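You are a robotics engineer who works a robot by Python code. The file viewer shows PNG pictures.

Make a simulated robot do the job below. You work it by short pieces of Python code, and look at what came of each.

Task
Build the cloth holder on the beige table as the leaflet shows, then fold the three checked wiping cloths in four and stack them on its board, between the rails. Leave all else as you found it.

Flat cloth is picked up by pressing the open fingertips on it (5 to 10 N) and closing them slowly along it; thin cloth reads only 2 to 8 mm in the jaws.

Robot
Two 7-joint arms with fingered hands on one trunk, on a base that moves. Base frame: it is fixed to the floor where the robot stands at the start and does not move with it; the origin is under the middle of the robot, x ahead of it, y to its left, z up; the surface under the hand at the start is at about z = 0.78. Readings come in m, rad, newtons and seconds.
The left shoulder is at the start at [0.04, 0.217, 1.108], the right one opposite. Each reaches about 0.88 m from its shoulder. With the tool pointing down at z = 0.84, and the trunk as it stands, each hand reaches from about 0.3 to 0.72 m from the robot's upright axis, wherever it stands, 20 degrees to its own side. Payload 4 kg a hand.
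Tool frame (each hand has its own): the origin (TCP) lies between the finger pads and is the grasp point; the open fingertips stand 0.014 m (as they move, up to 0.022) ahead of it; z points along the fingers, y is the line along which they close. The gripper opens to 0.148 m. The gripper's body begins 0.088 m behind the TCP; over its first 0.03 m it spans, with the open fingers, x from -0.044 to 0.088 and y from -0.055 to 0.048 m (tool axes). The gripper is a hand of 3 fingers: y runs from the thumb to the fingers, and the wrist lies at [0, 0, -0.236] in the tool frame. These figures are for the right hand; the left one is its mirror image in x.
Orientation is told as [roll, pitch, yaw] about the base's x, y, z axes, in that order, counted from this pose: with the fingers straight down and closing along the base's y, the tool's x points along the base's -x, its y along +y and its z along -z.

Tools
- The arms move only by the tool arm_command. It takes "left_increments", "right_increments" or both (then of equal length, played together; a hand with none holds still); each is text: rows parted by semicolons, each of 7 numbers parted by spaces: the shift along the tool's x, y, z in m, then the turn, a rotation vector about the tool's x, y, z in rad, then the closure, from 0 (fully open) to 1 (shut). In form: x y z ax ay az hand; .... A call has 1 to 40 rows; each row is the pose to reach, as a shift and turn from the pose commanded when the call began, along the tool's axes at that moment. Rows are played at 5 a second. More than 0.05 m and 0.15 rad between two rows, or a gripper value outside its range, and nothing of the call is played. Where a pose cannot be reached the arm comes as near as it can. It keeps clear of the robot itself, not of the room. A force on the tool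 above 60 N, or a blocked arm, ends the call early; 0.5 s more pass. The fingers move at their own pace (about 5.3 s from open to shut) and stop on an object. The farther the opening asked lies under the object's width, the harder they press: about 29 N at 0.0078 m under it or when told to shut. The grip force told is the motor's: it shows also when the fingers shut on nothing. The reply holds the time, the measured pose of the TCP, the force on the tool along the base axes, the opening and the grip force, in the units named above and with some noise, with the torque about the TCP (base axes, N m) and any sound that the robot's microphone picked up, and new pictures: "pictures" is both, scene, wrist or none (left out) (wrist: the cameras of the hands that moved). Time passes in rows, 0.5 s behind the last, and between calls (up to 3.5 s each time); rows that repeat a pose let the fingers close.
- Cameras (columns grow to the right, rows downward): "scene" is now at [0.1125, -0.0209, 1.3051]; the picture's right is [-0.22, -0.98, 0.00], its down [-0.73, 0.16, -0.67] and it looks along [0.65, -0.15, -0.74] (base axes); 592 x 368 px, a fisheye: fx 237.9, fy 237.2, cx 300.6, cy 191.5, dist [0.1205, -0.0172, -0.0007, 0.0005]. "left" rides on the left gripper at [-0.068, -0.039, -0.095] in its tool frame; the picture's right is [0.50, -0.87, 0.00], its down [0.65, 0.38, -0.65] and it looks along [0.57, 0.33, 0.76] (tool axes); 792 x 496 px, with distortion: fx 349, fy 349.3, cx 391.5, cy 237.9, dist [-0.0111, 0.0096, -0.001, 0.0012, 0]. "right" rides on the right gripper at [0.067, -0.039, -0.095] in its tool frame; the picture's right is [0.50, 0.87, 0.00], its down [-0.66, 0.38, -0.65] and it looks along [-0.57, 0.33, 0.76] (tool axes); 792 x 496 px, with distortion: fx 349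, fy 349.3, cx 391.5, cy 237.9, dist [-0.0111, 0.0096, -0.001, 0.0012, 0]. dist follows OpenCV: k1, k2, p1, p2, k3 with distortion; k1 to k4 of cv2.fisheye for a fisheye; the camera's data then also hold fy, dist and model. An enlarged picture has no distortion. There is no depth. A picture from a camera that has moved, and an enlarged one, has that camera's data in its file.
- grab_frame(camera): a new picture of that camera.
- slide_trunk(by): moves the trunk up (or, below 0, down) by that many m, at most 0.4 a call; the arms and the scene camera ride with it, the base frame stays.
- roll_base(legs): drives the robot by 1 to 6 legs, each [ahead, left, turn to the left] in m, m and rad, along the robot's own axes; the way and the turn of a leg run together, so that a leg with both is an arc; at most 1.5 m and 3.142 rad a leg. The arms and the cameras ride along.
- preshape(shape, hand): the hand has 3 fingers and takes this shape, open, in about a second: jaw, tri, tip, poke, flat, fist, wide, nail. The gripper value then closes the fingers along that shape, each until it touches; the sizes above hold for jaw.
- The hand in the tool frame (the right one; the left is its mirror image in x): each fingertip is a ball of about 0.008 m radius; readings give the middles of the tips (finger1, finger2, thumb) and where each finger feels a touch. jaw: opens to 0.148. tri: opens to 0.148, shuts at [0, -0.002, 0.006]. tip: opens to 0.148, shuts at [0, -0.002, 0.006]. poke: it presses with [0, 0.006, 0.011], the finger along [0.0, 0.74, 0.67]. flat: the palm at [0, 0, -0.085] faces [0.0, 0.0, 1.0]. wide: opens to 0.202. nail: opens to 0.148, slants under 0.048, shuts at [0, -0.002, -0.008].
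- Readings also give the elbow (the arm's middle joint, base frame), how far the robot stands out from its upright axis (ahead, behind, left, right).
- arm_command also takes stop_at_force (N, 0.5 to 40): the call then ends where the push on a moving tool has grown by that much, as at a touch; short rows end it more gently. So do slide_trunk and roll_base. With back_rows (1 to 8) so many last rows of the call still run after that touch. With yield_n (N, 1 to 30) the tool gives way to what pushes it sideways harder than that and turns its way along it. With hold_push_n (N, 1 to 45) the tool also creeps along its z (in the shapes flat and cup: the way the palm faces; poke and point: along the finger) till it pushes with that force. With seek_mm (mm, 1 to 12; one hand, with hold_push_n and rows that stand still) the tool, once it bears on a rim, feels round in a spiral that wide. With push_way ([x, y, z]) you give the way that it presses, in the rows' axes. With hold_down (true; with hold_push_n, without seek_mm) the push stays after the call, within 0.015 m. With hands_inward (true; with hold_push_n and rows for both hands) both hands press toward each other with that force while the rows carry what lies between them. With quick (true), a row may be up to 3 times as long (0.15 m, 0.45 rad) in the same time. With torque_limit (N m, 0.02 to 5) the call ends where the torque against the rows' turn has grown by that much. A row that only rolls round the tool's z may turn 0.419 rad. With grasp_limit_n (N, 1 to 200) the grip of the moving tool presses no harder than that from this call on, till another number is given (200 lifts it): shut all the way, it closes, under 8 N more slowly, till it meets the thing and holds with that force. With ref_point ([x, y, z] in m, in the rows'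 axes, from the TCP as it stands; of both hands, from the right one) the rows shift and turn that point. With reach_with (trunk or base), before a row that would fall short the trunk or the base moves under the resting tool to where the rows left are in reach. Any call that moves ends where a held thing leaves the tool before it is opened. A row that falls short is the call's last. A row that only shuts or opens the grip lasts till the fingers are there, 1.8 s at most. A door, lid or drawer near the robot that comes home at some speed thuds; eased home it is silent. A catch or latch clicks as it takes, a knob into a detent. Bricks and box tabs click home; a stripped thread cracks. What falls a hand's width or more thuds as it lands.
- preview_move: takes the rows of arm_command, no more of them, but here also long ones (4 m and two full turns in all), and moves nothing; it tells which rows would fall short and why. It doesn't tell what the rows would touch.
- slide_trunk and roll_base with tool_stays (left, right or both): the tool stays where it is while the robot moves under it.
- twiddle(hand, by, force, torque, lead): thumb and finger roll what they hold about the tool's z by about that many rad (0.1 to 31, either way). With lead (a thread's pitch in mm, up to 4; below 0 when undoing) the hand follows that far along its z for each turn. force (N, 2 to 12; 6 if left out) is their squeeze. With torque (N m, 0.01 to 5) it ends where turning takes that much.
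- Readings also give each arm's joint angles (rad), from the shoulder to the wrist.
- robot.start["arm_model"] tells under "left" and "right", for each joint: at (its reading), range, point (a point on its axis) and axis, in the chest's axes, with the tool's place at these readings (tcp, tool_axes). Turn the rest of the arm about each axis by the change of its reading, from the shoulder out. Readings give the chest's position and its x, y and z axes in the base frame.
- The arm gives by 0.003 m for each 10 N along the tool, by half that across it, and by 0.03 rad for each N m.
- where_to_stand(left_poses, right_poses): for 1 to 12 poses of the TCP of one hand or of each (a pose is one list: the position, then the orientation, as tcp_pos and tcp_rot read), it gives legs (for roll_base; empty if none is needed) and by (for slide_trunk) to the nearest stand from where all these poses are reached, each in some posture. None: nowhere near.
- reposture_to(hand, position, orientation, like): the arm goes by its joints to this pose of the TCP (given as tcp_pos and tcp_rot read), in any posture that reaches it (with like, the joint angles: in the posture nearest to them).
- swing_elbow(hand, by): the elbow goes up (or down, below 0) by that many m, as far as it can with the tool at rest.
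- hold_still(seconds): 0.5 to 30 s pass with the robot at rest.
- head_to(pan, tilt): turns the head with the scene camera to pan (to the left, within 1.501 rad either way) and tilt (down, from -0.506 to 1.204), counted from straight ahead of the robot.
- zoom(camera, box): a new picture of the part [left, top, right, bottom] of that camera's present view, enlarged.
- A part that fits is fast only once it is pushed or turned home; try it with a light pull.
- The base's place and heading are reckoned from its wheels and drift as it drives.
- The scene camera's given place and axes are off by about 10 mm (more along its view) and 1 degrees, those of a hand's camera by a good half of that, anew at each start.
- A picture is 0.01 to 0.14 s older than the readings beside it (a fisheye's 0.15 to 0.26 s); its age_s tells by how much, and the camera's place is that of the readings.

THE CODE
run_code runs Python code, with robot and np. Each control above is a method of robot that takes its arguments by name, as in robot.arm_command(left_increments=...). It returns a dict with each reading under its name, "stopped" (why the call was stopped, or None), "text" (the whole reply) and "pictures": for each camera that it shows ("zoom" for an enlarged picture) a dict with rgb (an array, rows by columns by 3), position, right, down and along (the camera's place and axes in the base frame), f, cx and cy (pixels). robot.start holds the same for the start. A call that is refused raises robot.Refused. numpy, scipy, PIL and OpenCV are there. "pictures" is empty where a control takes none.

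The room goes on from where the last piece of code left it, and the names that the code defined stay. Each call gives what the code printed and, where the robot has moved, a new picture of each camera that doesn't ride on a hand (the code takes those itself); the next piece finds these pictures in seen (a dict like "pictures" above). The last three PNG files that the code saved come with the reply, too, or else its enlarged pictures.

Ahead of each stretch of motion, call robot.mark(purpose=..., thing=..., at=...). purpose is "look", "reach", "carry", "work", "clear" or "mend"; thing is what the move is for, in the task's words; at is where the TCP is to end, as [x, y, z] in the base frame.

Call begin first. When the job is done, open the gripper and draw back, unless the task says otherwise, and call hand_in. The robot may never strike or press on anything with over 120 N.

Request:
begin()

```text
The code runs in /workdir/runs/start0.
clock: 0.0
left_tcp_pos: [0.4881, 0.1021, 0.982]
left_tcp_rot: [0.002, 0.0, 0.0]
left_wrist_force: [0.0, 0.0, 0.0]
left_wrist_torque: [0.0, 0.0, 0.0]
left_gripper_width: 0.1478
left_gripper_force: 0.0
left_shape: jaw
left_fingertips: [[-0.0711, 0.041, 0.0065], [0.0713, 0.0408, 0.0065], [0.0003, -0.0822, 0.0059]]
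left_joint angles: [1.838, 0.471, -1.597, 1.714, -1.986, 1.997, -0.984]
left_elbow: [0.367, 0.356, 1.196]
right_tcp_pos: [0.3592, -0.2756, 0.987]
right_tcp_rot: [0.0, 0.0, 0.0]
right_wrist_force: [0.0, 0.0, 0.0]
right_wrist_torque: [0.0, 0.0, 0.0]
right_gripper_width: 0.1478
right_gripper_force: 0.0
right_shape: jaw
right_fingertips: [[0.071, 0.041, 0.0059], [-0.0714, 0.0403, 0.0059], [0.0004, -0.0824, 0.0064]]
right_joint angles: [1.679, 1.044, -1.253, 2.251, -2.136, 2.347, 1.958]
right_elbow: [0.246, -0.518, 1.14]
trunk travel left (down, up): [-0.278, 0.228]
robot x, y, heading: [-0.001, 0.0017, 0.003]
stands out: [0.58, 0.28, 0.42, 0.59]
chest position: [0.0048, -0.001, 1.1069]
chest axes: [[1.0, 0.0, -0.0043], [0.0, 1.0, 0.0009], [0.0043, -0.0009, 1.0]]
head pan, tilt: [-0.223, 0.834]
at 0 s; pictures: scene
```

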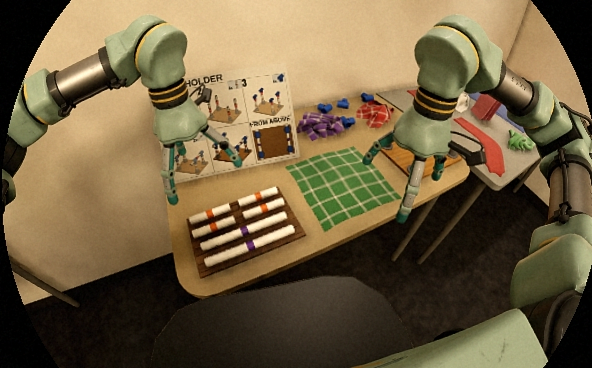

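```python
from PIL import Image
import json
print(robot.start.keys())
print({k:(v if k!='rgb' else v.shape) for k,v in robot.start['pictures']['scene'].items()})
def save(p,name):
    Image.fromarray(p['rgb'] if isinstance(p,dict) else p).save(name)
r=robot.zoom(camera='scene',box=[150,50,320,200]); save(r['pictures']['zoom'],'z1.png')
r=robot.grab_frame(camera='left'); L0=r['pictures']['left']; save(L0,'l.png')
r=robot.grab_frame(camera='right'); R0=r['pictures']['right']; save(R0,'r.png')
print(r['text'])
print(robot.start['arm_model'])
```

```text
dict_keys(['stopped', 'text', 'clock', 'left_tcp_pos', 'left_tcp_rot', 'left_wrist_force', 'left_wrist_torque', 'left_gripper_width', 'left_gripper_force', 'left_shape', 'left_fingertips', 'left_joint angles', 'left_elbow', 'right_tcp_pos', 'right_tcp_rot', 'right_wrist_force', 'right_wrist_torque', 'right_gripper_width', 'right_gripper_force', 'right_shape', 'right_fingertips', 'right_joint angles', 'right_elbow', 'trunk travel left (down, up)', 'robot x, y, heading', 'stands out', 'chest position', 'chest axes', 'head pan, tilt', 'pictures', 'arm_model'])
{'position': array([ 0.1125, -0.0209,  1.3051]), 'right': array([-2.208e-01, -9.753e-01,  1.000e-04]), 'down': array([-0.7252,  0.1641, -0.6687]), 'along': array([ 0.6522, -0.1477, -0.7435]), 'f': 237.9, 'cx': 300.6, 'cy': 191.5, 'fy': 237.2, 'dist': array([ 0.1205, -0.0172, -0.0007,  0.0005]), 'model': 'fisheye', 'age_s': 0.229, 'rgb': (368, 592, 3)}
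taken
{'left': {'at': [1.83766, 0.47211, -1.59698, 1.71391, -1.98566, 1.99718, -0.98489], 'range': [[-1.15192, 2.96706], [-0.40143, 2.56563], [-2.56563, 2.56563], [0.03491, 2.51327], [-2.86234, 2.86234], [-2.86234, 2.86234], [-3.00197, 3.00197]], 'point': [[0.0353, 0.1474, 0.0008], [0.0353, 0.2176, 0.0008], [0.1293, 0.2674, 0.0269], [0.362, 0.3569, 0.0907], [0.4177, 0.2826, 0.1037], [0.4778, 0.1039, 0.1155], [0.4782, 0.1039, 0.0605]], 'axis': [[0.0, -1.0, 0.0009], [-0.2679, 0.0009, 0.9635], [-0.8581, -0.4549, -0.2382], [0.2563, 0.0225, -0.9663], [-0.3179, 0.9461, -0.0623], [0.4749, 0.7215, 0.504], [-0.0079, -0.0001, 1.0]], 'slides': [False, False, False, False, False, False, False], 'tcp': [0.4796, 0.1039, -0.1202], 'tool_axes': [[-1.0, -0.0001, -0.0079], [-0.0001, 1.0, 0.0001], [0.0079, 0.0001, -1.0]]}, 'right': {'at': [1.6797, 1.04318, -1.25332, 2.2513, -2.13663, 2.34729, 1.95774], 'range': [[-1.15192, 2.96706], [-0.40143, 2.56563], [-2.56563, 2.56563], [0.03491, 2.51327], [-2.86234, 2.86234], [-2.86234, 2.86234], [-3.00197, 3.00197]], 'point': [[0.0352, -0.1454, 0.0011], [0.0352, -0.2156, 0.0012], [0.0901, -0.3102, 0.0075], [0.2414, -0.5167, 0.0343], [0.2938, -0.4465, 0.0679], [0.3489, -0.2735, 0.1201], [0.3493, -0.2736, 0.0651]], 'axis': [[0.0, -1.0, 0.0009], [0.113, -0.0009, -0.9936], [0.5002, -0.864, 0.0577], [-0.3754, -0.1564, 0.9136], [0.2918, 0.9156, 0.2766], [-0.3229, 0.8013, -0.5037], [0.008, -0.0011, -1.0]], 'slides': [False, False, False, False, False, False, False], 'tcp': [0.3508, -0.2738, -0.1155], 'tool_axes': [[-1.0, -0.0001, -0.008], [-0.0001, 1.0, -0.0012], [0.008, -0.0011, -1.0]]}}
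at 0 s; pictures: z1.png, l.png, r.png
```

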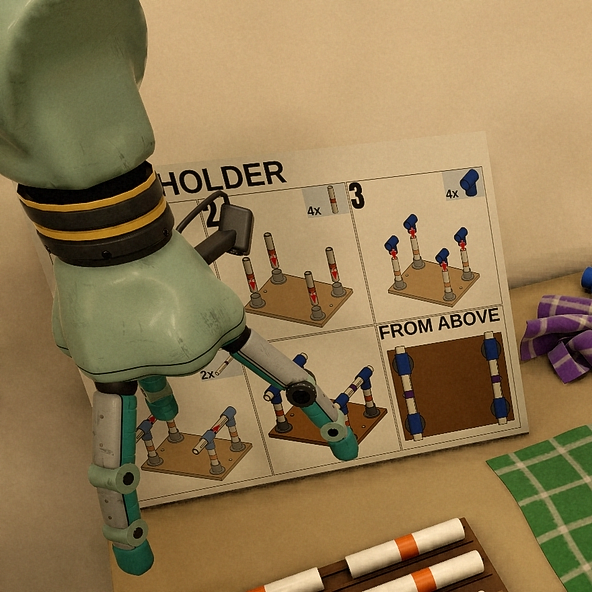

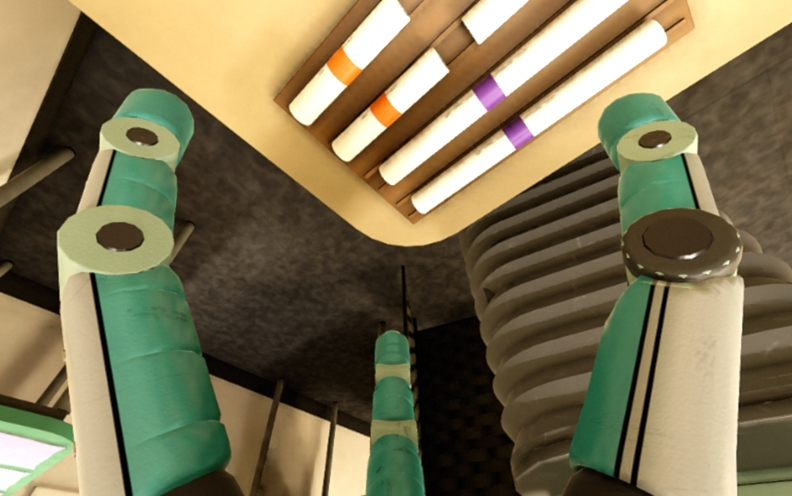

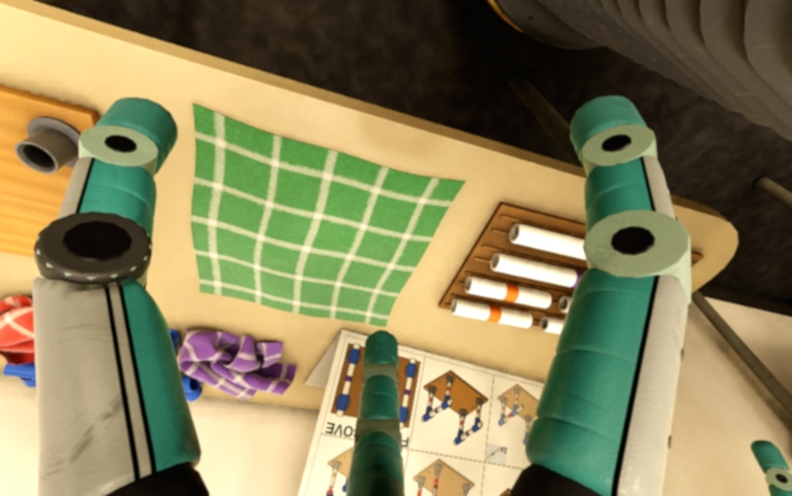

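```python
r=robot.zoom(camera='scene',box=[280,70,420,170]); save(r['pictures']['zoom'],'z1.png')
r=robot.zoom(camera='scene',box=[360,70,550,210]); save(r['pictures']['zoom'],'z2.png')
r=robot.zoom(camera='right',box=[290,320,560,496]); Image.fromarray(r['pictures']['zoom']['rgb']).rotate(180).save('z3.png')
print({k:(v if k!='rgb' else v.shape) for k,v in r['pictures']['zoom'].items()})
```

```text
{'position': array([ 0.2918, -0.3146,  1.0824]), 'right': array([-5.008e-01,  8.656e-01,  8.000e-04]), 'down': array([0.6559, 0.379 , 0.6528]), 'along': array([ 0.5646,  0.3275, -0.7576]), 'f': 980.2, 'cx': 302.6, 'cy': -230.7, 'age_s': 0.036, 'rgb': (498, 792, 3)}
at 0 s; pictures: z1.png, z2.png, z3.png
```

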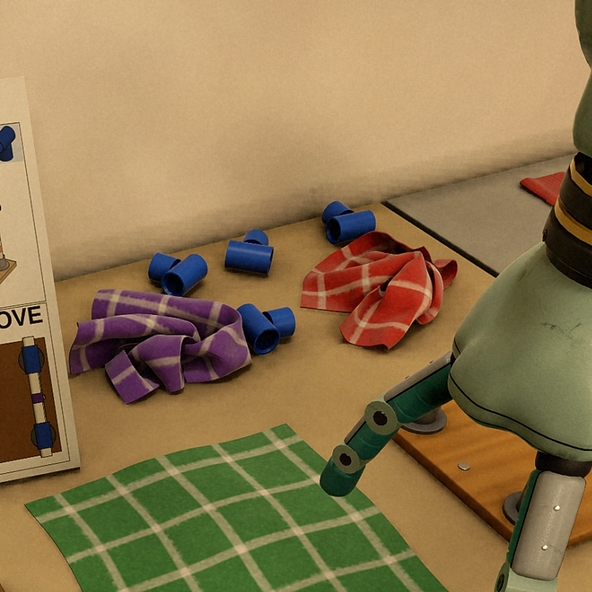

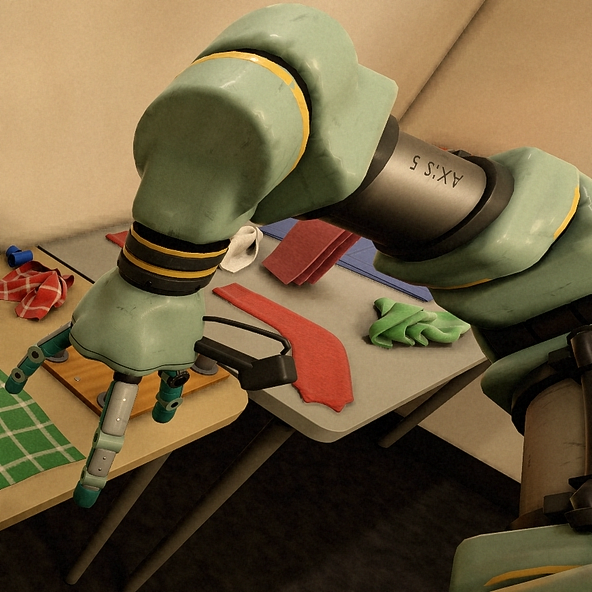

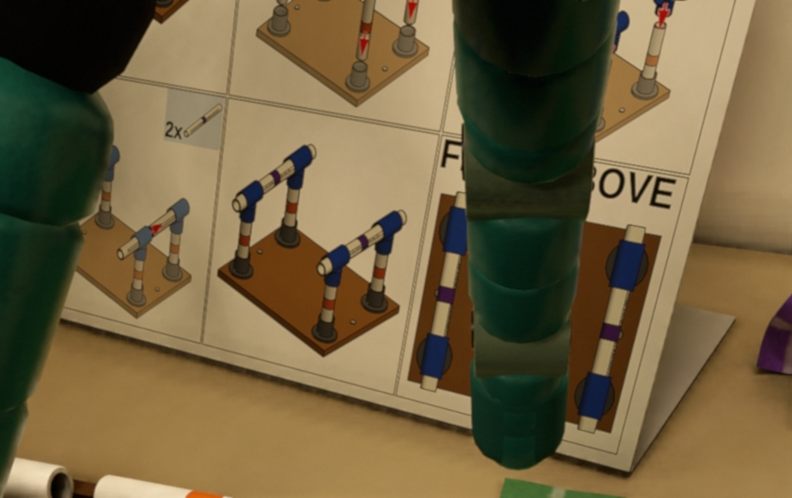

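```python
r=robot.zoom(camera='scene',box=[205,65,295,135]); save(r['pictures']['zoom'],'z1.png')
r=robot.zoom(camera='scene',box=[170,115,260,185]); save(r['pictures']['zoom'],'z2.png')
r=robot.zoom(camera='scene',box=[215,105,305,175]); save(r['pictures']['zoom'],'z3.png')
print({k:(v if k!='rgb' else v.shape) for k,v in r['pictures']['zoom'].items()})
```

```text
{'position': array([ 0.1125, -0.0209,  1.3051]), 'right': array([-2.208e-01, -9.753e-01,  1.000e-04]), 'down': array([-0.7252,  0.1641, -0.6687]), 'along': array([ 0.6522, -0.1477, -0.7435]), 'f': 1475.9, 'cx': 563.8, 'cy': 632.8, 'age_s': 0.229, 'rgb': (592, 592, 3)}
at 0 s; pictures: z1.png, z2.png, z3.png
```

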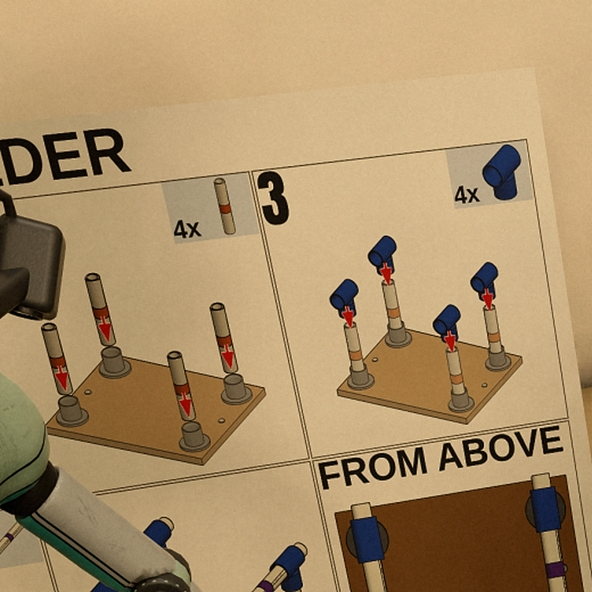

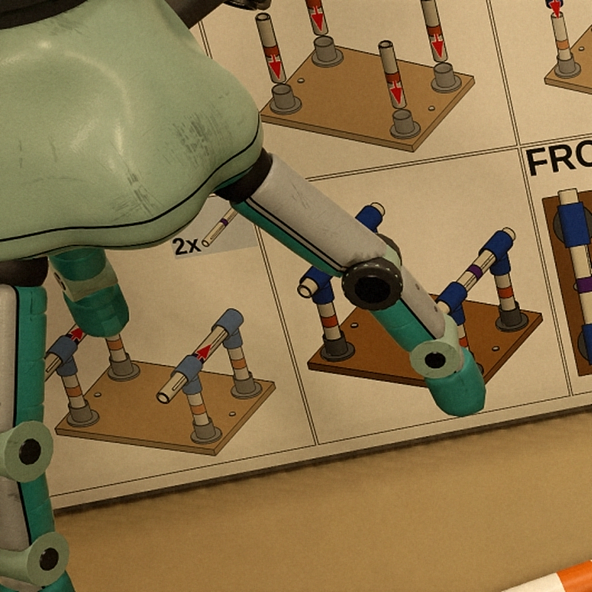

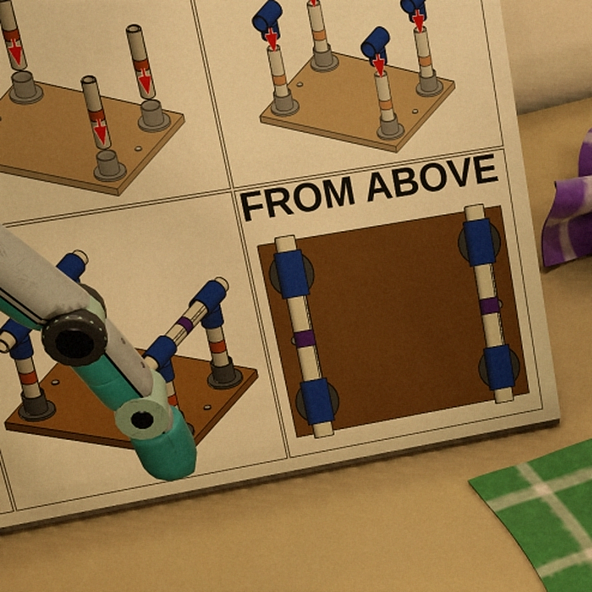

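```python
r=robot.zoom(camera='scene',box=[180,180,315,285]); save(r['pictures']['zoom'],'z1.png'); Zrack=r['pictures']['zoom']
r=robot.zoom(camera='scene',box=[305,80,395,140]); save(r['pictures']['zoom'],'z2.png'); Ztee=r['pictures']['zoom']
r=robot.zoom(camera='right',box=[0,60,180,270]); save(r['pictures']['zoom'],'z3.png')
```

```text
at 0 s; pictures: z1.png, z2.png, z3.png
```

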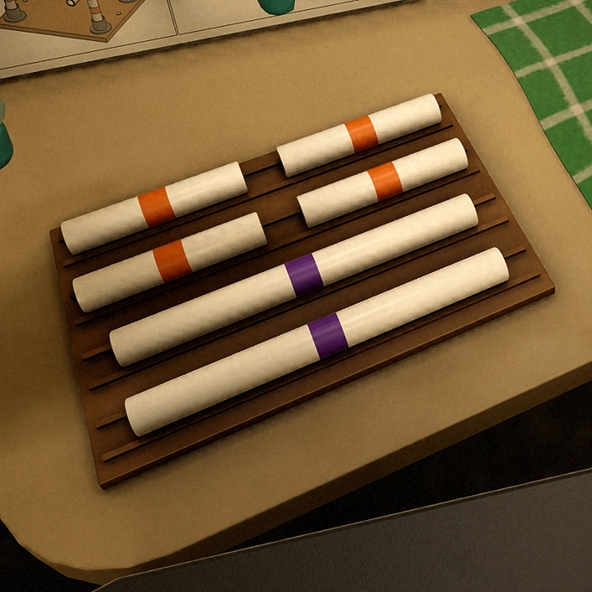

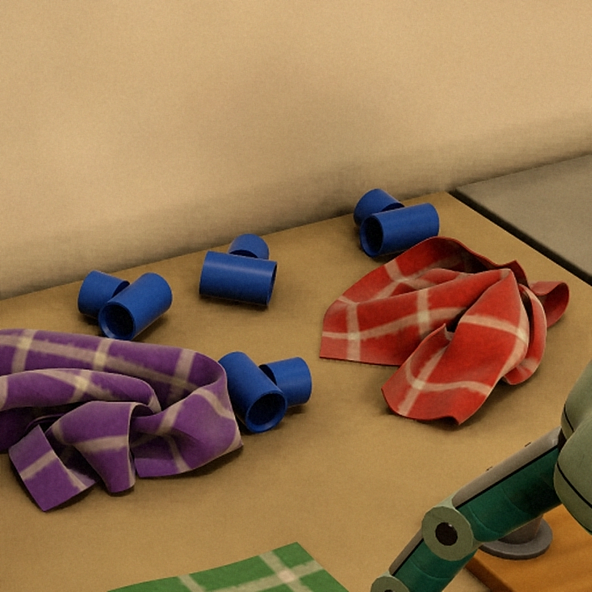

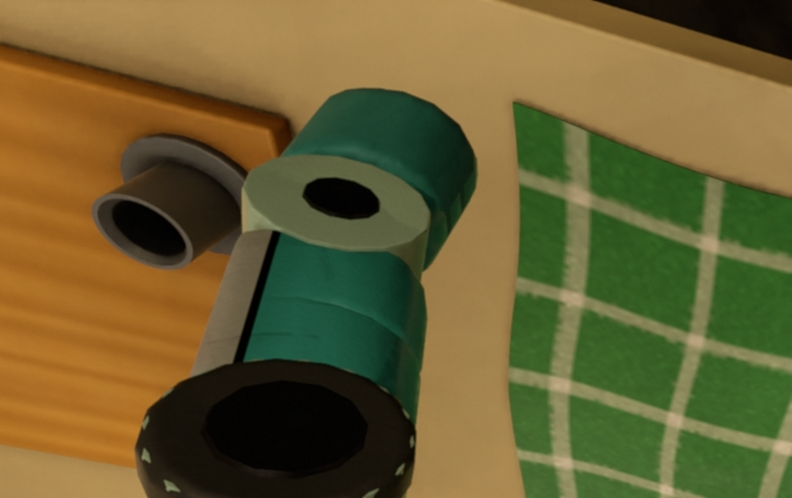

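```python
import cv2
from scipy.spatial.transform import Rotation as Rot
from scipy.optimize import least_squares
np.set_printoptions(precision=4,suppress=True,linewidth=160)
def camR(p):
    M=np.array([p['right'],p['down'],p['along']],float)
    u,s,vt=np.linalg.svd(M); return u@vt
def proj(p,X):
    X=np.atleast_2d(np.array(X,float)); c=(X-np.array(p['position']))@camR(p).T
    fx=p['f']; fy=p.get('fy',fx); d=p.get('dist',None)
    if p.get('model')=='fisheye':
        r=np.hypot(c[:,0],c[:,1]); th=np.arctan2(r,c[:,2]); k=d
        td=th*(1+k[0]*th**2+k[1]*th**4+k[2]*th**6+k[3]*th**8)
        s=td/np.maximum(r,1e-9); x=c[:,0]*s; y=c[:,1]*s
    else:
        z=np.maximum(c[:,2],1e-4); x=c[:,0]/z; y=c[:,1]/z
        if d is not None:
            k1,k2,p1,p2,k3=d; r2=np.minimum(x*x+y*y,6); ra=1+k1*r2+k2*r2**2+k3*r2**3
            x,y=x*ra+2*p1*x*y+p2*(r2+2*x*x), y*ra+p1*(r2+2*y*y)+2*p2*x*y
    return np.stack([fx*x+p['cx'],fy*y+p['cy']],1)
def ray(p,uv):
    uv=np.atleast_2d(np.array(uv,float)); fx=p['f']; fy=p.get('fy',fx); d=p.get('dist',None)
    x=(uv[:,0]-p['cx'])/fx; y=(uv[:,1]-p['cy'])/fy
    if p.get('model')=='fisheye':
        td=np.hypot(x,y); th=td.copy(); k=d
        for i in range(30): th=td/(1+k[0]*th**2+k[1]*th**4+k[2]*th**6+k[3]*th**8)
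        s=np.sin(th)/np.maximum(td,1e-9); c=np.stack([x*s,y*s,np.cos(th)],1)
    else:
        if d is not None:
            K=np.array([[fx,0,p['cx']],[0,fy,p['cy']],[0,0,1.]])
            n=cv2.undistortPoints(uv.reshape(-1,1,2),K,np.array(d,float)).reshape(-1,2); x,y=n[:,0],n[:,1]
        c=np.stack([x,y,np.ones_like(x)],1); c/=np.linalg.norm(c,axis=1)[:,None]
    return c@camR(p)
def onz(p,uv,z):
    d=ray(p,uv); o=np.array(p['position']); t=(z-o[2])/d[:,2]; return o+d*t[:,None]
def tri(obs):
    A=np.zeros((3,3)); b=np.zeros(3)
    for p,uv in obs:
        d=ray(p,uv)[0]; M=np.eye(3)-np.outer(d,d); A+=M; b+=M@np.array(p['position'])
    X=np.linalg.solve(A,b)
    return X,[float(np.linalg.norm(np.cross(X-np.array(p['position']),ray(p,uv)[0]))) for p,uv in obs]
def ortho(p,xr,yr,z,res=0.001,grid=0.05):
    # picture up = +x, picture left = +y
    xs=np.arange(xr[1],xr[0],-res); ys=np.arange(yr[1],yr[0],-res)
    Y,X=np.meshgrid(ys,xs); P=np.stack([X.ravel(),Y.ravel(),np.full(X.size,z)],1)
    uv=proj(p,P).astype(np.float32).reshape(len(xs),len(ys),2)
    im=cv2.remap(p['rgb'],uv[...,0],uv[...,1],cv2.INTER_CUBIC)
    im=np.ascontiguousarray(im)
    if grid:
        ov=im.copy()
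        for gx in np.arange(np.ceil(xr[0]/grid)*grid,xr[1],grid):
            v=int(round((xr[1]-gx)/res)); cv2.line(ov,(0,v),(im.shape[1],v),(0,255,255),1); cv2.putText(im,'%.2f'%gx,(2,v-2),0,0.4,(255,255,255),1); cv2.putText(ov,'%.2f'%gx,(2,v-2),0,0.4,(255,255,255),1)
        for gy in np.arange(np.ceil(yr[0]/grid)*grid,yr[1],grid):
            u=int(round((yr[1]-gy)/res)); cv2.line(ov,(u,0),(u,im.shape[0]),(0,255,255),1); cv2.putText(im,'%.2f'%gy,(u+2,12),0,0.4,(255,255,255),1); cv2.putText(ov,'%.2f'%gy,(u+2,12),0,0.4,(255,255,255),1)
        im=cv2.addWeighted(im,0.7,ov,0.3,0)
    return im
S0=robot.start['pictures']['scene']
Zall=robot.zoom(camera='scene',box=[150,60,490,310])['pictures']['zoom']
save(ortho(Zall,(0.2,0.95),(-0.8,0.3),0.78),'o1.png')
save(ortho(R0,(0.2,0.95),(-0.8,0.3),0.78),'o2.png')
# green cloth corners
print(tri([(S0,(324,231)),(R0,(463,181))]))
print(tri([(S0,(286.5,166)),(R0,(391,324))]))
print(tri([(S0,(355,146.5)),(R0,(199,292))]))
```

```text
(array([ 0.4224, -0.1554,  0.7757]), [0.00417185846341992, 0.00417185846342001])
(array([ 0.67  , -0.1016,  0.7866]), [0.011184136166221655, 0.011184136166221426])
(array([ 0.7274, -0.3588,  0.7874]), [0.006434275325587806, 0.006434275325587866])
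at 0 s; pictures: o1.png, o2.png
```

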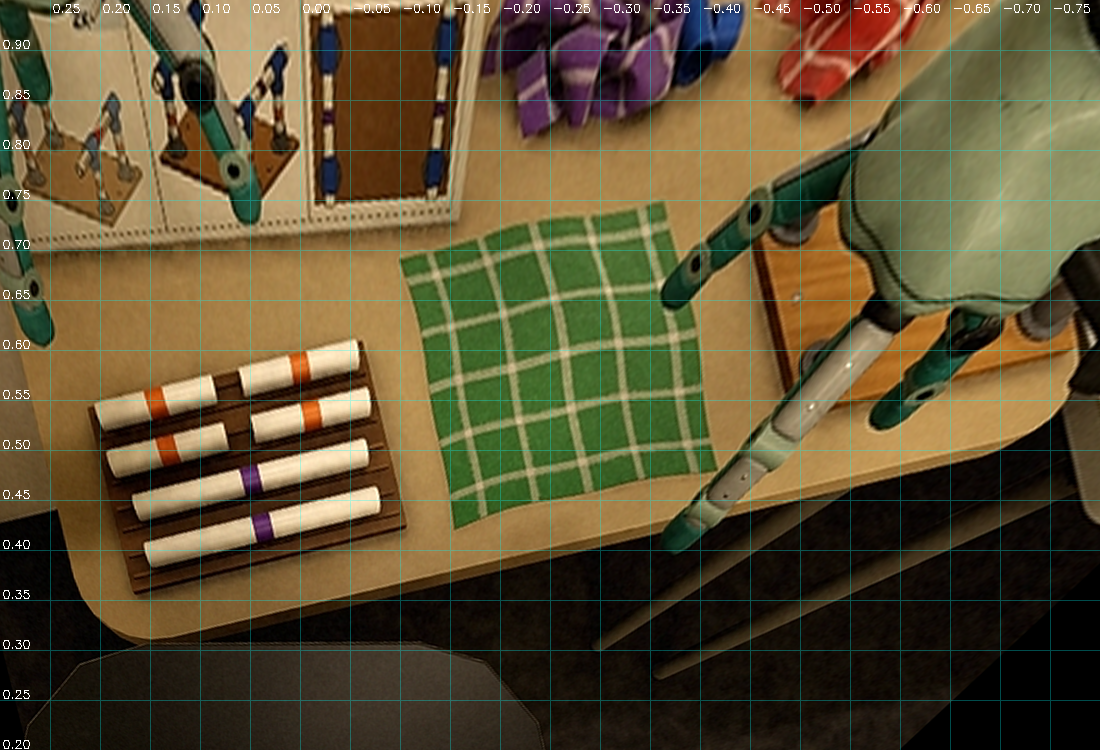

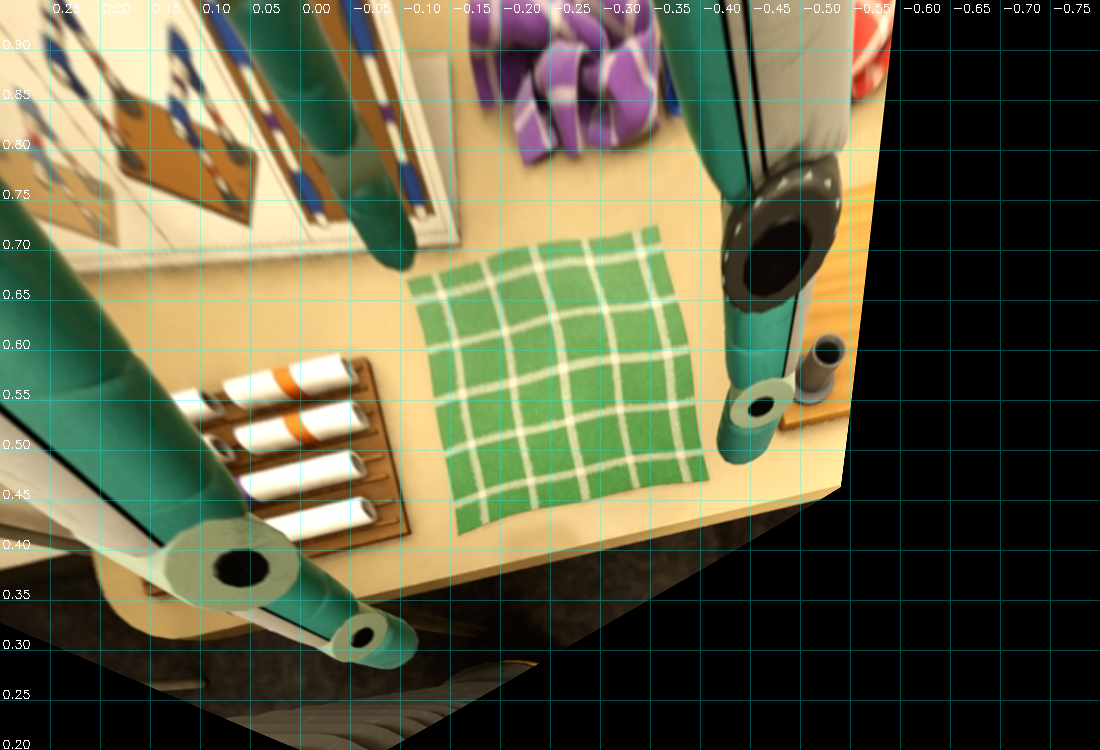

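```python
Z2=robot.zoom(camera='scene',box=[280,70,480,220])['pictures']['zoom']
save(ortho(Z2,(0.4,1.25),(-0.95,-0.05),0.78),'o1.png')
save(Z2,'z2.png')
```

```text
at 0 s; pictures: o1.png, z2.png
```

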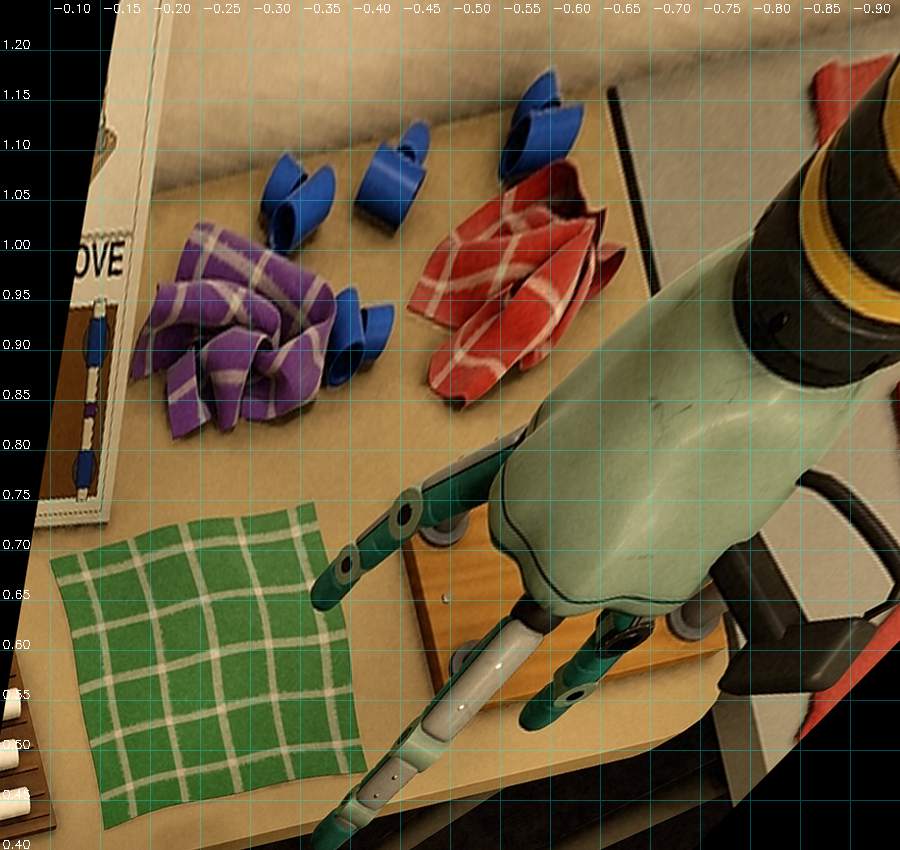

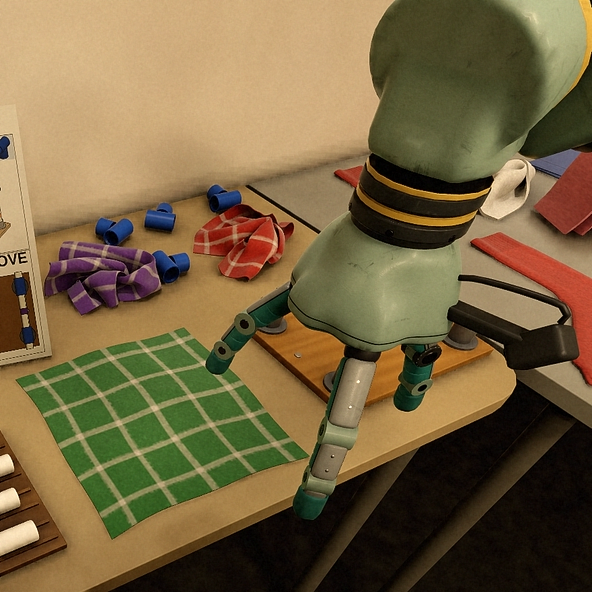

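```python
import time
AM=robot.start['arm_model']
R0m=np.diag([-1.,1,-1])
def rpy2R(rpy): return Rot.from_euler('xyz',rpy).as_matrix()@R0m
def R2rpy(R): return Rot.from_matrix(R@R0m.T).as_euler('xyz')
def rv(v): return Rot.from_rotvec(v).as_matrix()
def rodr(a,t):
    K=np.array([[0,-a[2],a[1]],[a[2],0,-a[0]],[-a[1],a[0],0]]); return np.eye(3)+np.sin(t)*K+(1-np.cos(t))*K@K
AX={h:np.array(AM[h]['axis'])/np.linalg.norm(AM[h]['axis'],axis=1)[:,None] for h in AM}
PT={h:np.array(AM[h]['point']) for h in AM}
def fk(h,q,full=False):
    m=AM[h]; R=np.eye(3); t=np.zeros(3); pts=[]; axs=[]
    for i in range(7):
        a=AX[h][i]; p=PT[h][i]; pts.append(R@p+t); axs.append(R@a)
        Ri=rodr(a,q[i]-m['at'][i]); t=t+R@(p-Ri@p); R=R@Ri
    P=R@np.array(m['tcp'])+t; Rt=R@np.array(m['tool_axes']).T
    return (P,Rt,np.array(pts),np.array(axs)) if full else (P,Rt)
print(fk('left',robot.start['left_joint angles']), AM['left']['tool_axes'])
def ik(h,P,R,q0,iters=80):
    q=np.array(q0,float); lo,hi=np.array(AM[h]['range']).T; lo=lo+0.05; hi=hi-0.05
    for it in range(iters):
        p,Rt,pts,axs=fk(h,q,True)
        e=np.r_[P-p,0.3*Rot.from_matrix(R@Rt.T).as_rotvec()]
        if np.linalg.norm(e)<2e-4: break
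        J=np.vstack([np.cross(axs,p-pts).T,0.3*axs.T])
        for k in range(3):
            dq=J.T@np.linalg.solve(J@J.T+1e-4*np.eye(6),e)
            blk=((q<=lo+1e-6)&(dq<0))|((q>=hi-1e-6)&(dq>0))
            if not blk.any(): break
            J=J.copy(); J[:,blk]=0
        dq*=min(1,0.3/max(abs(dq).max(),1e-9)); q=np.clip(q+dq,lo,hi)
    return q,np.linalg.norm(e)
TH=np.radians(12.9); U=np.array([np.cos(TH),np.sin(TH),0]); V=np.array([-np.sin(TH),np.cos(TH),0]); Zv=np.array([0,0,1.])
def T(u,v,z): return u*U+v*V+z*Zv
def toT(P): P=np.array(P); return np.stack([P@U,P@V,P[...,2]],-1)
for name,p in dict(rackFL=(0.357,0.165),rackFR=(0.42,-0.107),rackBR=(0.6,-0.065),boardFL=(0.525,-0.48),boardFR=(0.6,-0.78),teeA=(1.0,-0.335),teeB=(1.03,-0.43),teeC=(1.08,-0.57),teeD=(0.89,-0.4),edge=(0.365,-0.1),edge2=(0.5,-0.69),back=(1.06,-0.22),back2=(1.16,-0.66),leaf=(0.71,-0.16)).items(): print(name,toT(np.r_[p,0.78]))
r=robot.zoom(camera='scene',box=[100,200,520,368]); save(r['pictures']['zoom'],'z1.png')
```

```text
(array([ 0.4796,  0.1035, -0.1201]), array([[-1.    ,  0.0002,  0.0087],
       [ 0.0002,  1.    ,  0.0005],
       [-0.0087,  0.0005, -1.    ]])) [[-1.0, -0.0001, -0.0079], [-0.0001, 1.0, 0.0001], [0.0079, 0.0001, -1.0]]
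rackFL [0.3848 0.0811 0.78  ]
rackFR [ 0.3855 -0.1981  0.78  ]
rackBR [ 0.5703 -0.1973  0.78  ]
boardFL [ 0.4046 -0.5851  0.78  ]
boardFR [ 0.4107 -0.8943  0.78  ]
teeA [ 0.9    -0.5498  0.78  ]
teeB [ 0.908  -0.6491  0.78  ]
teeC [ 0.9255 -0.7967  0.78  ]
teeD [ 0.7782 -0.5886  0.78  ]
edge [ 0.3335 -0.179   0.78  ]
edge2 [ 0.3333 -0.7842  0.78  ]
back [ 0.9841 -0.4511  0.78  ]
back2 [ 0.9834 -0.9023  0.78  ]
leaf [ 0.6564 -0.3145  0.78  ]
at 0 s; pictures: z1.png
```

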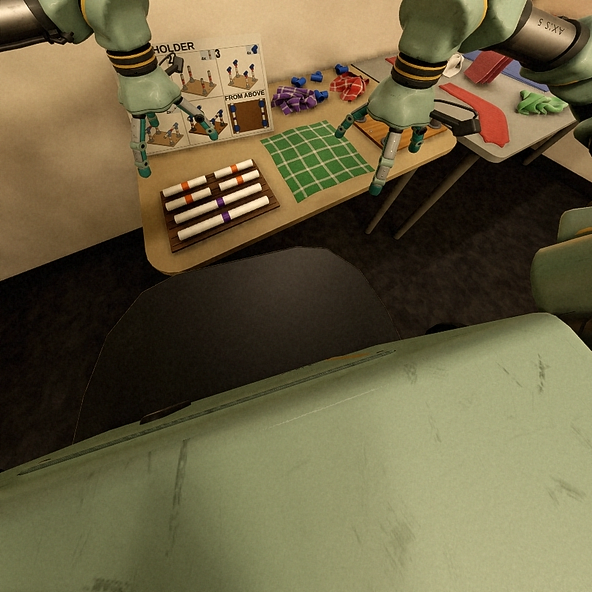

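```python
for p,uvs in ((R0,[(545,3),(560,25),(620,55),(680,80),(740,110),(788,135),(490,3),(520,28),(590,48)]),(L0,[(462,238),(466,280),(480,340),(495,410),(515,490),(500,210),(560,170),(600,150)])):
    o=np.array(p['position']); print(o)
    for uv in uvs:
        d=ray(p,uv)[0]
        t=-(o[:2]@d[:2])/(d[:2]@d[:2]); c=o+t*d
        print(uv,'closest to axis',c,np.hypot(*c[:2]), 'at y=0' ,o-d*o[1]/d[1])
for uv in [(200,300),(330,277),(260,282),(370,295),(160,330)]:
    print(uv,[onz(S0,uv,z)[0] for z in (0.9,1.0,1.1)])
r=robot.grab_frame(camera='right'); im=r['pictures']['right']['rgb'].astype(float)/255
save((im**0.5*255).astype(np.uint8),'r.png')
im=L0['rgb'].astype(float)/255
save((im**0.5*255).astype(np.uint8),'l.png')
im=S0['rgb'].astype(float)/255
save(cv2.resize((im**0.5*255).astype(np.uint8),None,fx=2,fy=2),'s.png')
```

```text
[ 0.2918 -0.3146  1.0824]
(545, 3) closest to axis [0.2151 0.0458 0.1308] 0.2198920102653644 at y=0 [0.2248 0.     0.2517]
(560, 25) closest to axis [0.2395 0.0357 0.2954] 0.2421686801012389 at y=0 [0.2449 0.     0.3757]
(620, 55) closest to axis [0.2382 0.0364 0.528 ] 0.2409918729518425 at y=0 [0.2438 0.     0.5854]
(680, 80) closest to axis [0.2332 0.0387 0.6559] 0.23641371797786043 at y=0 [0.2396 0.     0.7026]
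(740, 110) closest to axis [0.2339 0.0384 0.7482] 0.23704656099526744 at y=0 [0.2402 0.     0.7845]
(788, 135) closest to axis [0.2353 0.0377 0.8028] 0.23828127417590583 at y=0 [0.2413 0.     0.8327]
(490, 3) closest to axis [ 0.2732  0.0154 -0.1649] 0.27365287970458885 at y=0 [ 0.2741  0.     -0.1068]
(520, 28) closest to axis [0.281  0.0093 0.1919] 0.2811832875682969 at y=0 [0.2813 0.     0.2176]
(590, 48) closest to axis [0.2487 0.031  0.4561] 0.2506238141004169 at y=0 [0.2526 0.     0.5123]
[0.556  0.0633 1.076 ]
(462, 238) closest to axis [0.0412 0.1807 0.495 ] 0.18534588470496713 at y=0 [0.8336 0.     1.3893]
(466, 280) closest to axis [0.0474 0.1901 0.6196] 0.19597030798231121 at y=0 [0.8098 0.     1.3038]
(480, 340) closest to axis [0.0464 0.1886 0.7521] 0.19422301891413338 at y=0 [0.8134 0.     1.2396]
(495, 410) closest to axis [0.0466 0.1889 0.8648] 0.19457463363941807 at y=0 [0.8127 0.     1.1824]
(515, 490) closest to axis [0.0449 0.1864 0.9587] 0.19168902045350433 at y=0 [0.8189 0.     1.1364]
(500, 210) closest to axis [0.0036 0.0864 0.4111] 0.08647124544461894 at y=0 [2.07   0.     2.8984]
(560, 170) closest to axis [ 0.0161 -0.0667  0.377 ] 0.06860752183939246 at y=0 [0.2931 0.     0.7357]
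(600, 150) closest to axis [ 0.0567 -0.1396  0.4212] 0.15066087754352492 at y=0 [0.4002 0.     0.8717]
(200, 300) [array([0.2595, 0.1241, 0.9   ]), array([0.2232, 0.0883, 1.    ]), array([0.1869, 0.0525, 1.1   ])]
(330, 277) [array([ 0.2571, -0.1071,  0.9   ]), array([ 0.2214, -0.0858,  1.    ]), array([ 0.1857, -0.0645,  1.1   ])]
(260, 282) [array([0.2746, 0.0154, 0.9   ]), array([0.2346, 0.0064, 1.    ]), array([ 0.1946, -0.0025,  1.1   ])]
(370, 295) [array([ 0.2073, -0.1648,  0.9   ]), array([ 0.1839, -0.1293,  1.    ]), array([ 0.1605, -0.0937,  1.1   ])]
(160, 330) [array([0.2145, 0.1975, 0.9   ]), array([0.1894, 0.1436, 1.    ]), array([0.1642, 0.0897, 1.1   ])]
at 0 s; pictures: r.png, l.png, s.png
```

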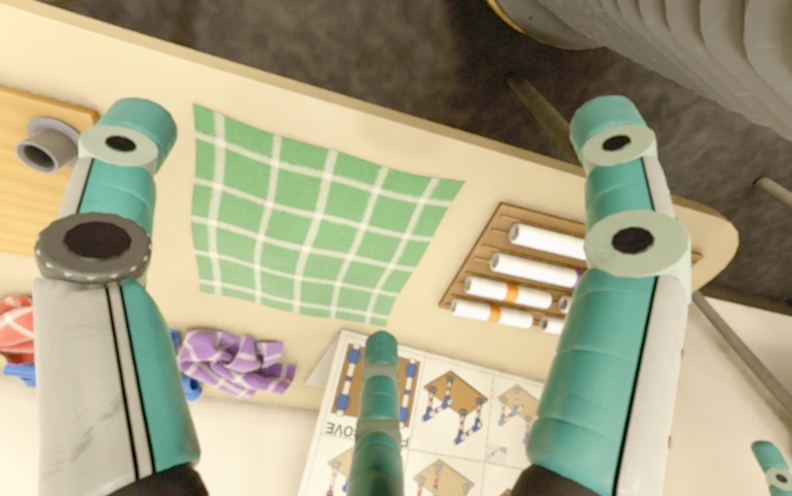

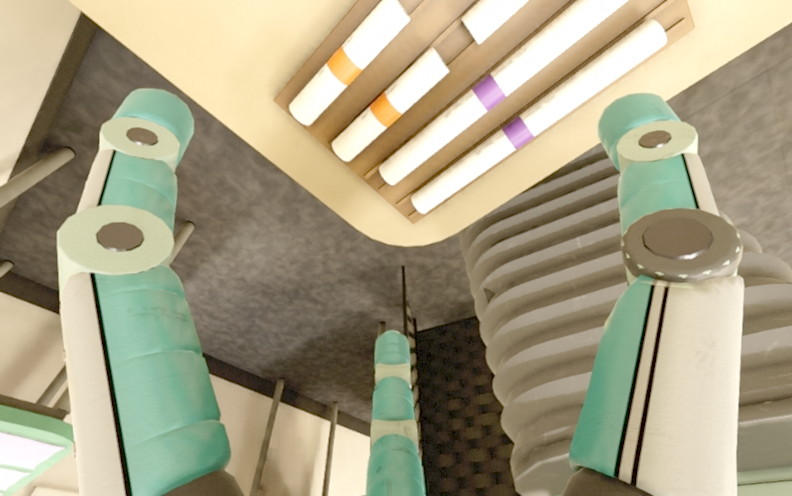

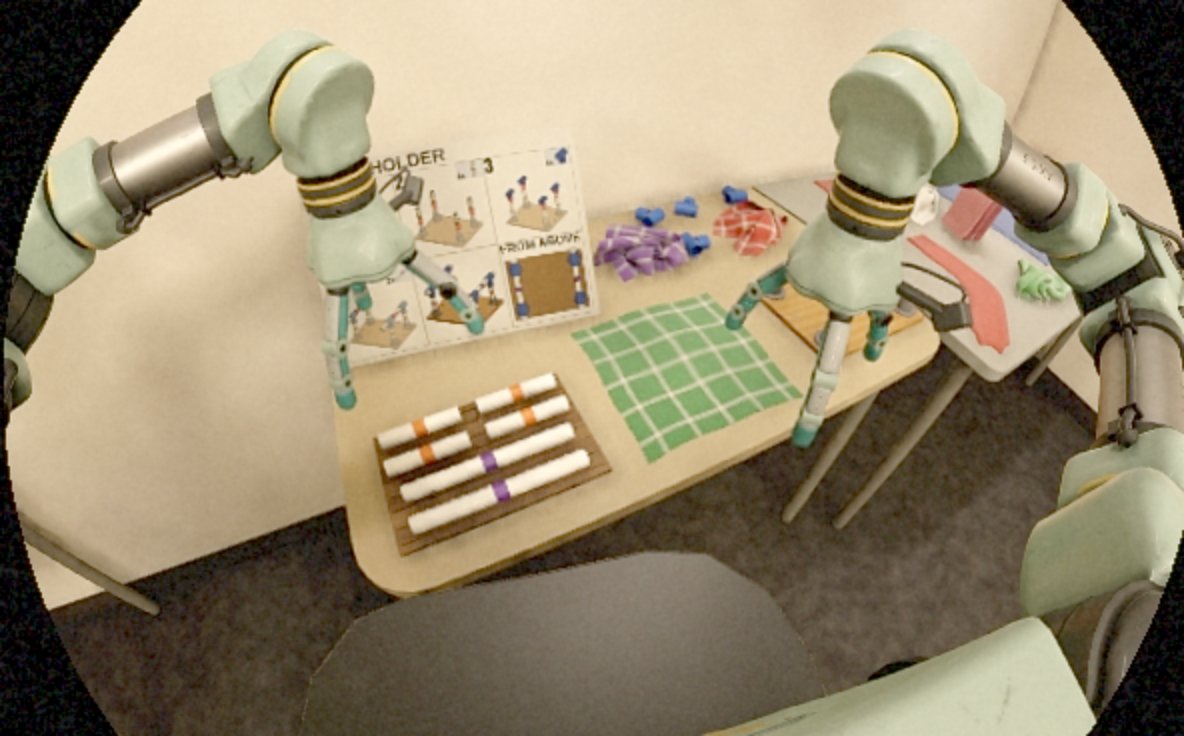

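```python
LOG=[]
ST=dict(robot.start)
def snap(cam,box=None,name=None):
    r=robot.grab_frame(camera=cam) if box is None else robot.zoom(camera=cam,box=[int(round(b)) for b in box])
    p=r['pictures'][cam if box is None else 'zoom']; p['cam']=cam
    p['st']={k:ST[k] for k in ST if k.endswith('tcp_pos') or k.endswith('tcp_rot') or k in('robot x, y, heading','head pan, tilt','chest position','chest axes','clock')}
    LOG.append(p); p['id']=len(LOG)-1
    if name: save(p,name)
    return p
a=snap('left',[260,0,700,250],'z1.png')
b=snap('right',[420,180,620,350],'z2.png')
c=snap('right',[170,80,490,340],'z3.png')
print([ (p['id'],p['f']) for p in (a,b,c)])
r=robot.grab_frame(camera='left'); print(r.keys())
```

```text
[(0, 627.5), (1, 1021.3), (2, 666.6)]
dict_keys(['stopped', 'text', 'taken', 'pictures'])
at 0 s; pictures: z1.png, z2.png, z3.png
```

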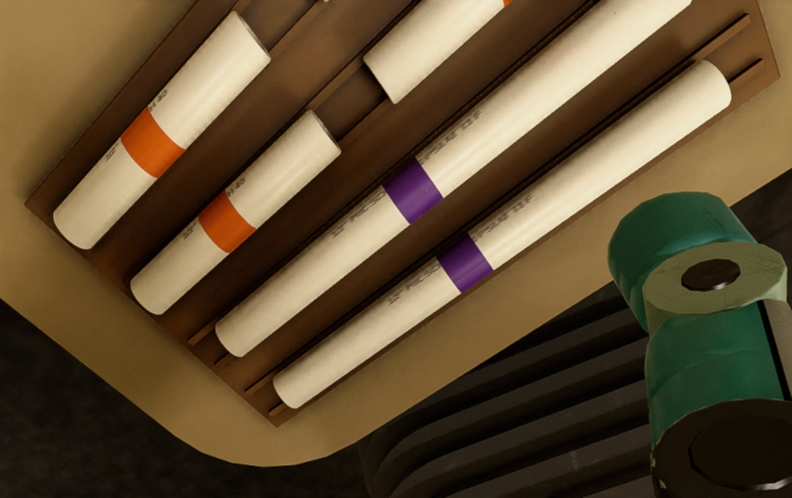

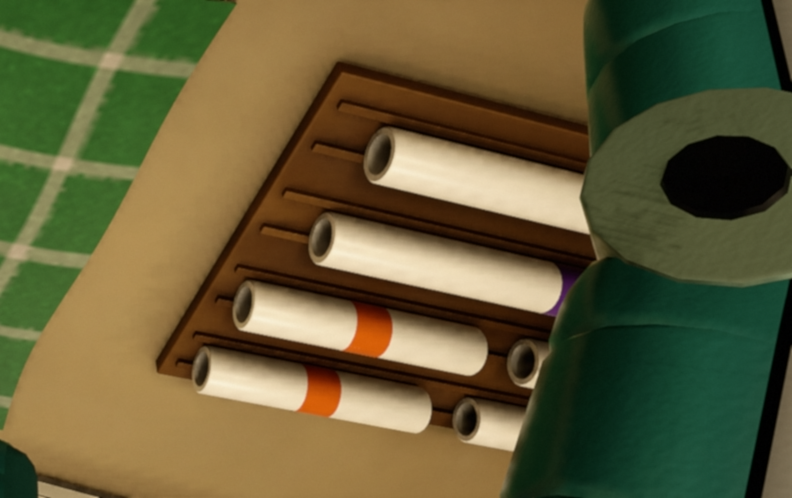

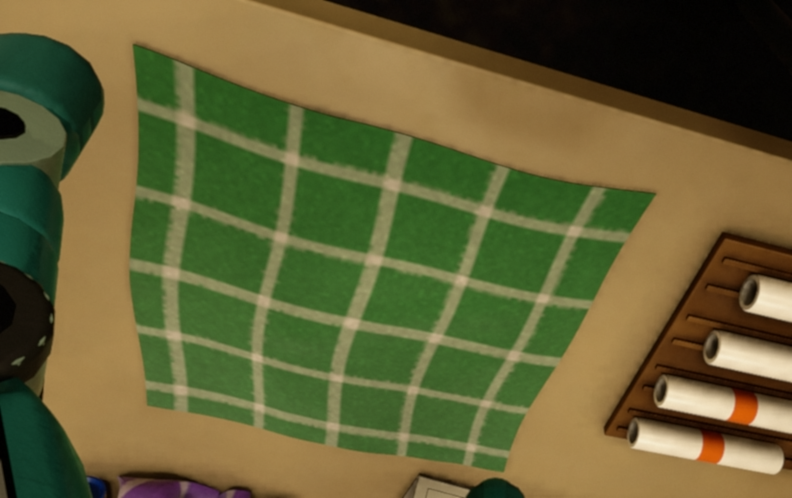

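```python
def reg(p,cam):
    p['cam']=cam; p['st']={k:ST[k] for k in ST if k.endswith('tcp_pos') or k.endswith('tcp_rot') or k in('robot x, y, heading','head pan, tilt','chest position','chest axes','clock')}
    LOG.append(p); p['id']=len(LOG)-1; return p
for p,cm in ((Zrack,'scene'),(Z2,'scene'),(Ztee,'scene'),(S0,'scene'),(L0,'left'),(R0,'right')): reg(p,cm)
CAL={'scene':np.zeros(6),'left':np.zeros(6),'right':np.zeros(6)}
def cor(p,cal=None):
    e=(cal or CAL)[p['cam']]; R=camR(p); q=dict(p); R2=rv(e[:3])@R
    q['position']=np.array(p['position'])+R.T@e[3:]; q['right'],q['down'],q['along']=R2; return q
OBS=[(a,'rFR',(779,76)),(b,'rFR',(338,65)),(Zrack,'rFR',(554,287)),(a,'rFL',(277,426)),(Zrack,'rFL',(101,483)),(a,'rBL',(25,204)),(Zrack,'rBL',(51,231)),
(a,'P1',(153,143)),(Zrack,'P1',(156,207)),(a,'P2',(226,223)),(Zrack,'P2',(173,260)),(b,'P3',(317,391)),(Zrack,'P3',(361,133)),(b,'P4',(368,330)),(Zrack,'P4',(385,180)),
(a,'R1',(412,190)),(Zrack,'R1',(304,274)),(a,'R2',(466,262)),(Zrack,'R2',(328,336)),
(c,'cFR',(134,43)),(Z2,'cFR',(309,457)),(c,'cFL',(656,194)),(Z2,'cFL',(110,539)),(c,'cBR',(147,405)),(Z2,'cBR',(184,328)),(c,'cBL',(505,471)),(Z2,'cBL',(16,379)),(Zrack,'cBL',(471,12))]
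SIG={'scene':np.r_[[0.012]*3,0.006,0.006,0.01],'left':np.r_[[0.007]*3,0.0035,0.0035,0.005],'right':np.r_[[0.007]*3,0.0035,0.0035,0.005]}
def ba0(OBS,groups):
    names=sorted({o[1] for o in OBS}); X0=np.array([tri([(p,uv) for p,n,uv in OBS if n==k])[0] for k in names])
    cams=list(CAL)
    def f(x):
        cal={cm:x[6*i:6*i+6] for i,cm in enumerate(cams)}; X=dict(zip(names,x[18:].reshape(-1,3)))
        cc={}
        r=[]
        for p,n,uv in OBS:
            if p['id'] not in cc: cc[p['id']]=cor(p,cal)
            r+=list((proj(cc[p['id']],X[n])[0]-uv)/1.5)
        for cm in cams: r+=list(cal[cm]/SIG[cm])
        for g in groups:
            z=np.array([X[n][2] for n in g]); r+=list((z-z.mean())/0.0004)
        return np.array(r)
    s=least_squares(f,np.r_[np.zeros(18),X0.ravel()],loss='soft_l1',x_scale=0.01)
    return {cm:s.x[6*i:6*i+6] for i,cm in enumerate(cams)},dict(zip(names,s.x[18:].reshape(-1,3))),s
cal,LM,s=ba0(OBS,[['rFR','rFL','rBL'],['P1','P2','P3','P4','R1','R2'],['cFR','cFL','cBR','cBL']])
print(cal); print(np.round(s.fun[:2*len(OBS)].reshape(-1,2).T*1.5,1))
for k in LM: print(k,LM[k],toT(LM[k]))
CAL.update(cal)
# pipe size
ca=cor(a); cz=cor(Zrack)
def width(p,X,uv1,uv2):
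    d1,d2=ray(p,[uv1,uv2]); return np.linalg.norm(np.array(X)-p['position'])*2*np.sin(np.arccos(d1@d2)/2)
print('dia',width(cz,LM['R2'],(321,318),(336,354)),width(ca,LM['P1'],(135,123),(171,164)))
zc=LM['P1'][2]
print(toT(onz(cor(b),[(379,154),(321,238),(243,305),(201,368),(523,362),(467,419)],zc)))
print(toT(onz(ca,[(72,226),(253,36),(147,294),(326,131),(230,338),(287,390),(713,85)],zc)))
```

```text
{'scene': array([ 0.0161, -0.0001,  0.002 ,  0.0043,  0.0017,  0.0132]), 'left': array([-0.0068, -0.0059,  0.0118, -0.001 , -0.0019, -0.0078]), 'right': array([-0.0027,  0.0012, -0.0058,  0.0049, -0.0007, -0.0037])}
[[ 0.2  2.2  1.  -0.5  0.3  0.2 -0.3 -0.2  0.7  0.6 -1.  -0.2 -0.2 -1.2 -2.3 -0.   0.2 -0.4  0.8 -0.2 -0.7  0.1 -0.2  0.4  0.9 -0.6  0.  -0.1]
 [-1.4  0.4  0.5 -0.3  0.4 -0.2  0.   0.7 -1.1 -0.4  0.1 -0.1  0.2 -0.7  0.9  0.3 -0.4  0.9 -1.  -0.1  0.2 -0.3 -0.5  0.  -0.8  1.2 -0.2  2.2]]
P1 [0.5165 0.1281 0.7976] [0.532  0.0096 0.7976]
P2 [0.4728 0.1176 0.7977] [0.4871 0.0091 0.7977]
P3 [ 0.5485 -0.005   0.7977] [ 0.5335 -0.1273  0.7977]
P4 [ 0.5047 -0.0147  0.7979] [ 0.4887 -0.127   0.7979]
R1 [0.4456 0.0398 0.7977] [ 0.4432 -0.0607  0.7977]
R2 [0.4013 0.0287 0.7976] [ 0.3976 -0.0617  0.7976]
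cBL [ 0.668  -0.1017  0.779 ] [ 0.6285 -0.2482  0.779 ]
cBR [ 0.7213 -0.3558  0.779 ] [ 0.6237 -0.5078  0.779 ]
cFL [ 0.4109 -0.1531  0.779 ] [ 0.3664 -0.241   0.779 ]
cFR [ 0.4647 -0.4072  0.7791] [ 0.3621 -0.5006  0.7791]
rBL [0.5217 0.1978 0.7842] [0.5527 0.0763 0.7842]
rFL [0.348  0.1549 0.7843] [0.3738 0.0733 0.7843]
rFR [ 0.411  -0.1076  0.7841] [ 0.3766 -0.1967  0.7841]
dia 0.022214600520249463 0.020820565509164467
[[ 0.4003 -0.1716  0.7976]
 [ 0.4452 -0.1716  0.7976]
 [ 0.4899 -0.1843  0.7976]
 [ 0.5334 -0.1845  0.7976]
 [ 0.4888 -0.0493  0.7976]
 [ 0.5327 -0.0494  0.7976]]
[[ 0.533   0.0623  0.7976]
 [ 0.5324 -0.0464  0.7976]
 [ 0.4874  0.0618  0.7976]
 [ 0.4874 -0.0471  0.7976]
 [ 0.4422  0.0482  0.7976]
 [ 0.3975  0.0469  0.7976]
 [ 0.3985 -0.1705  0.7976]]
at 0 s; pictures: none, as the robot has not moved
```

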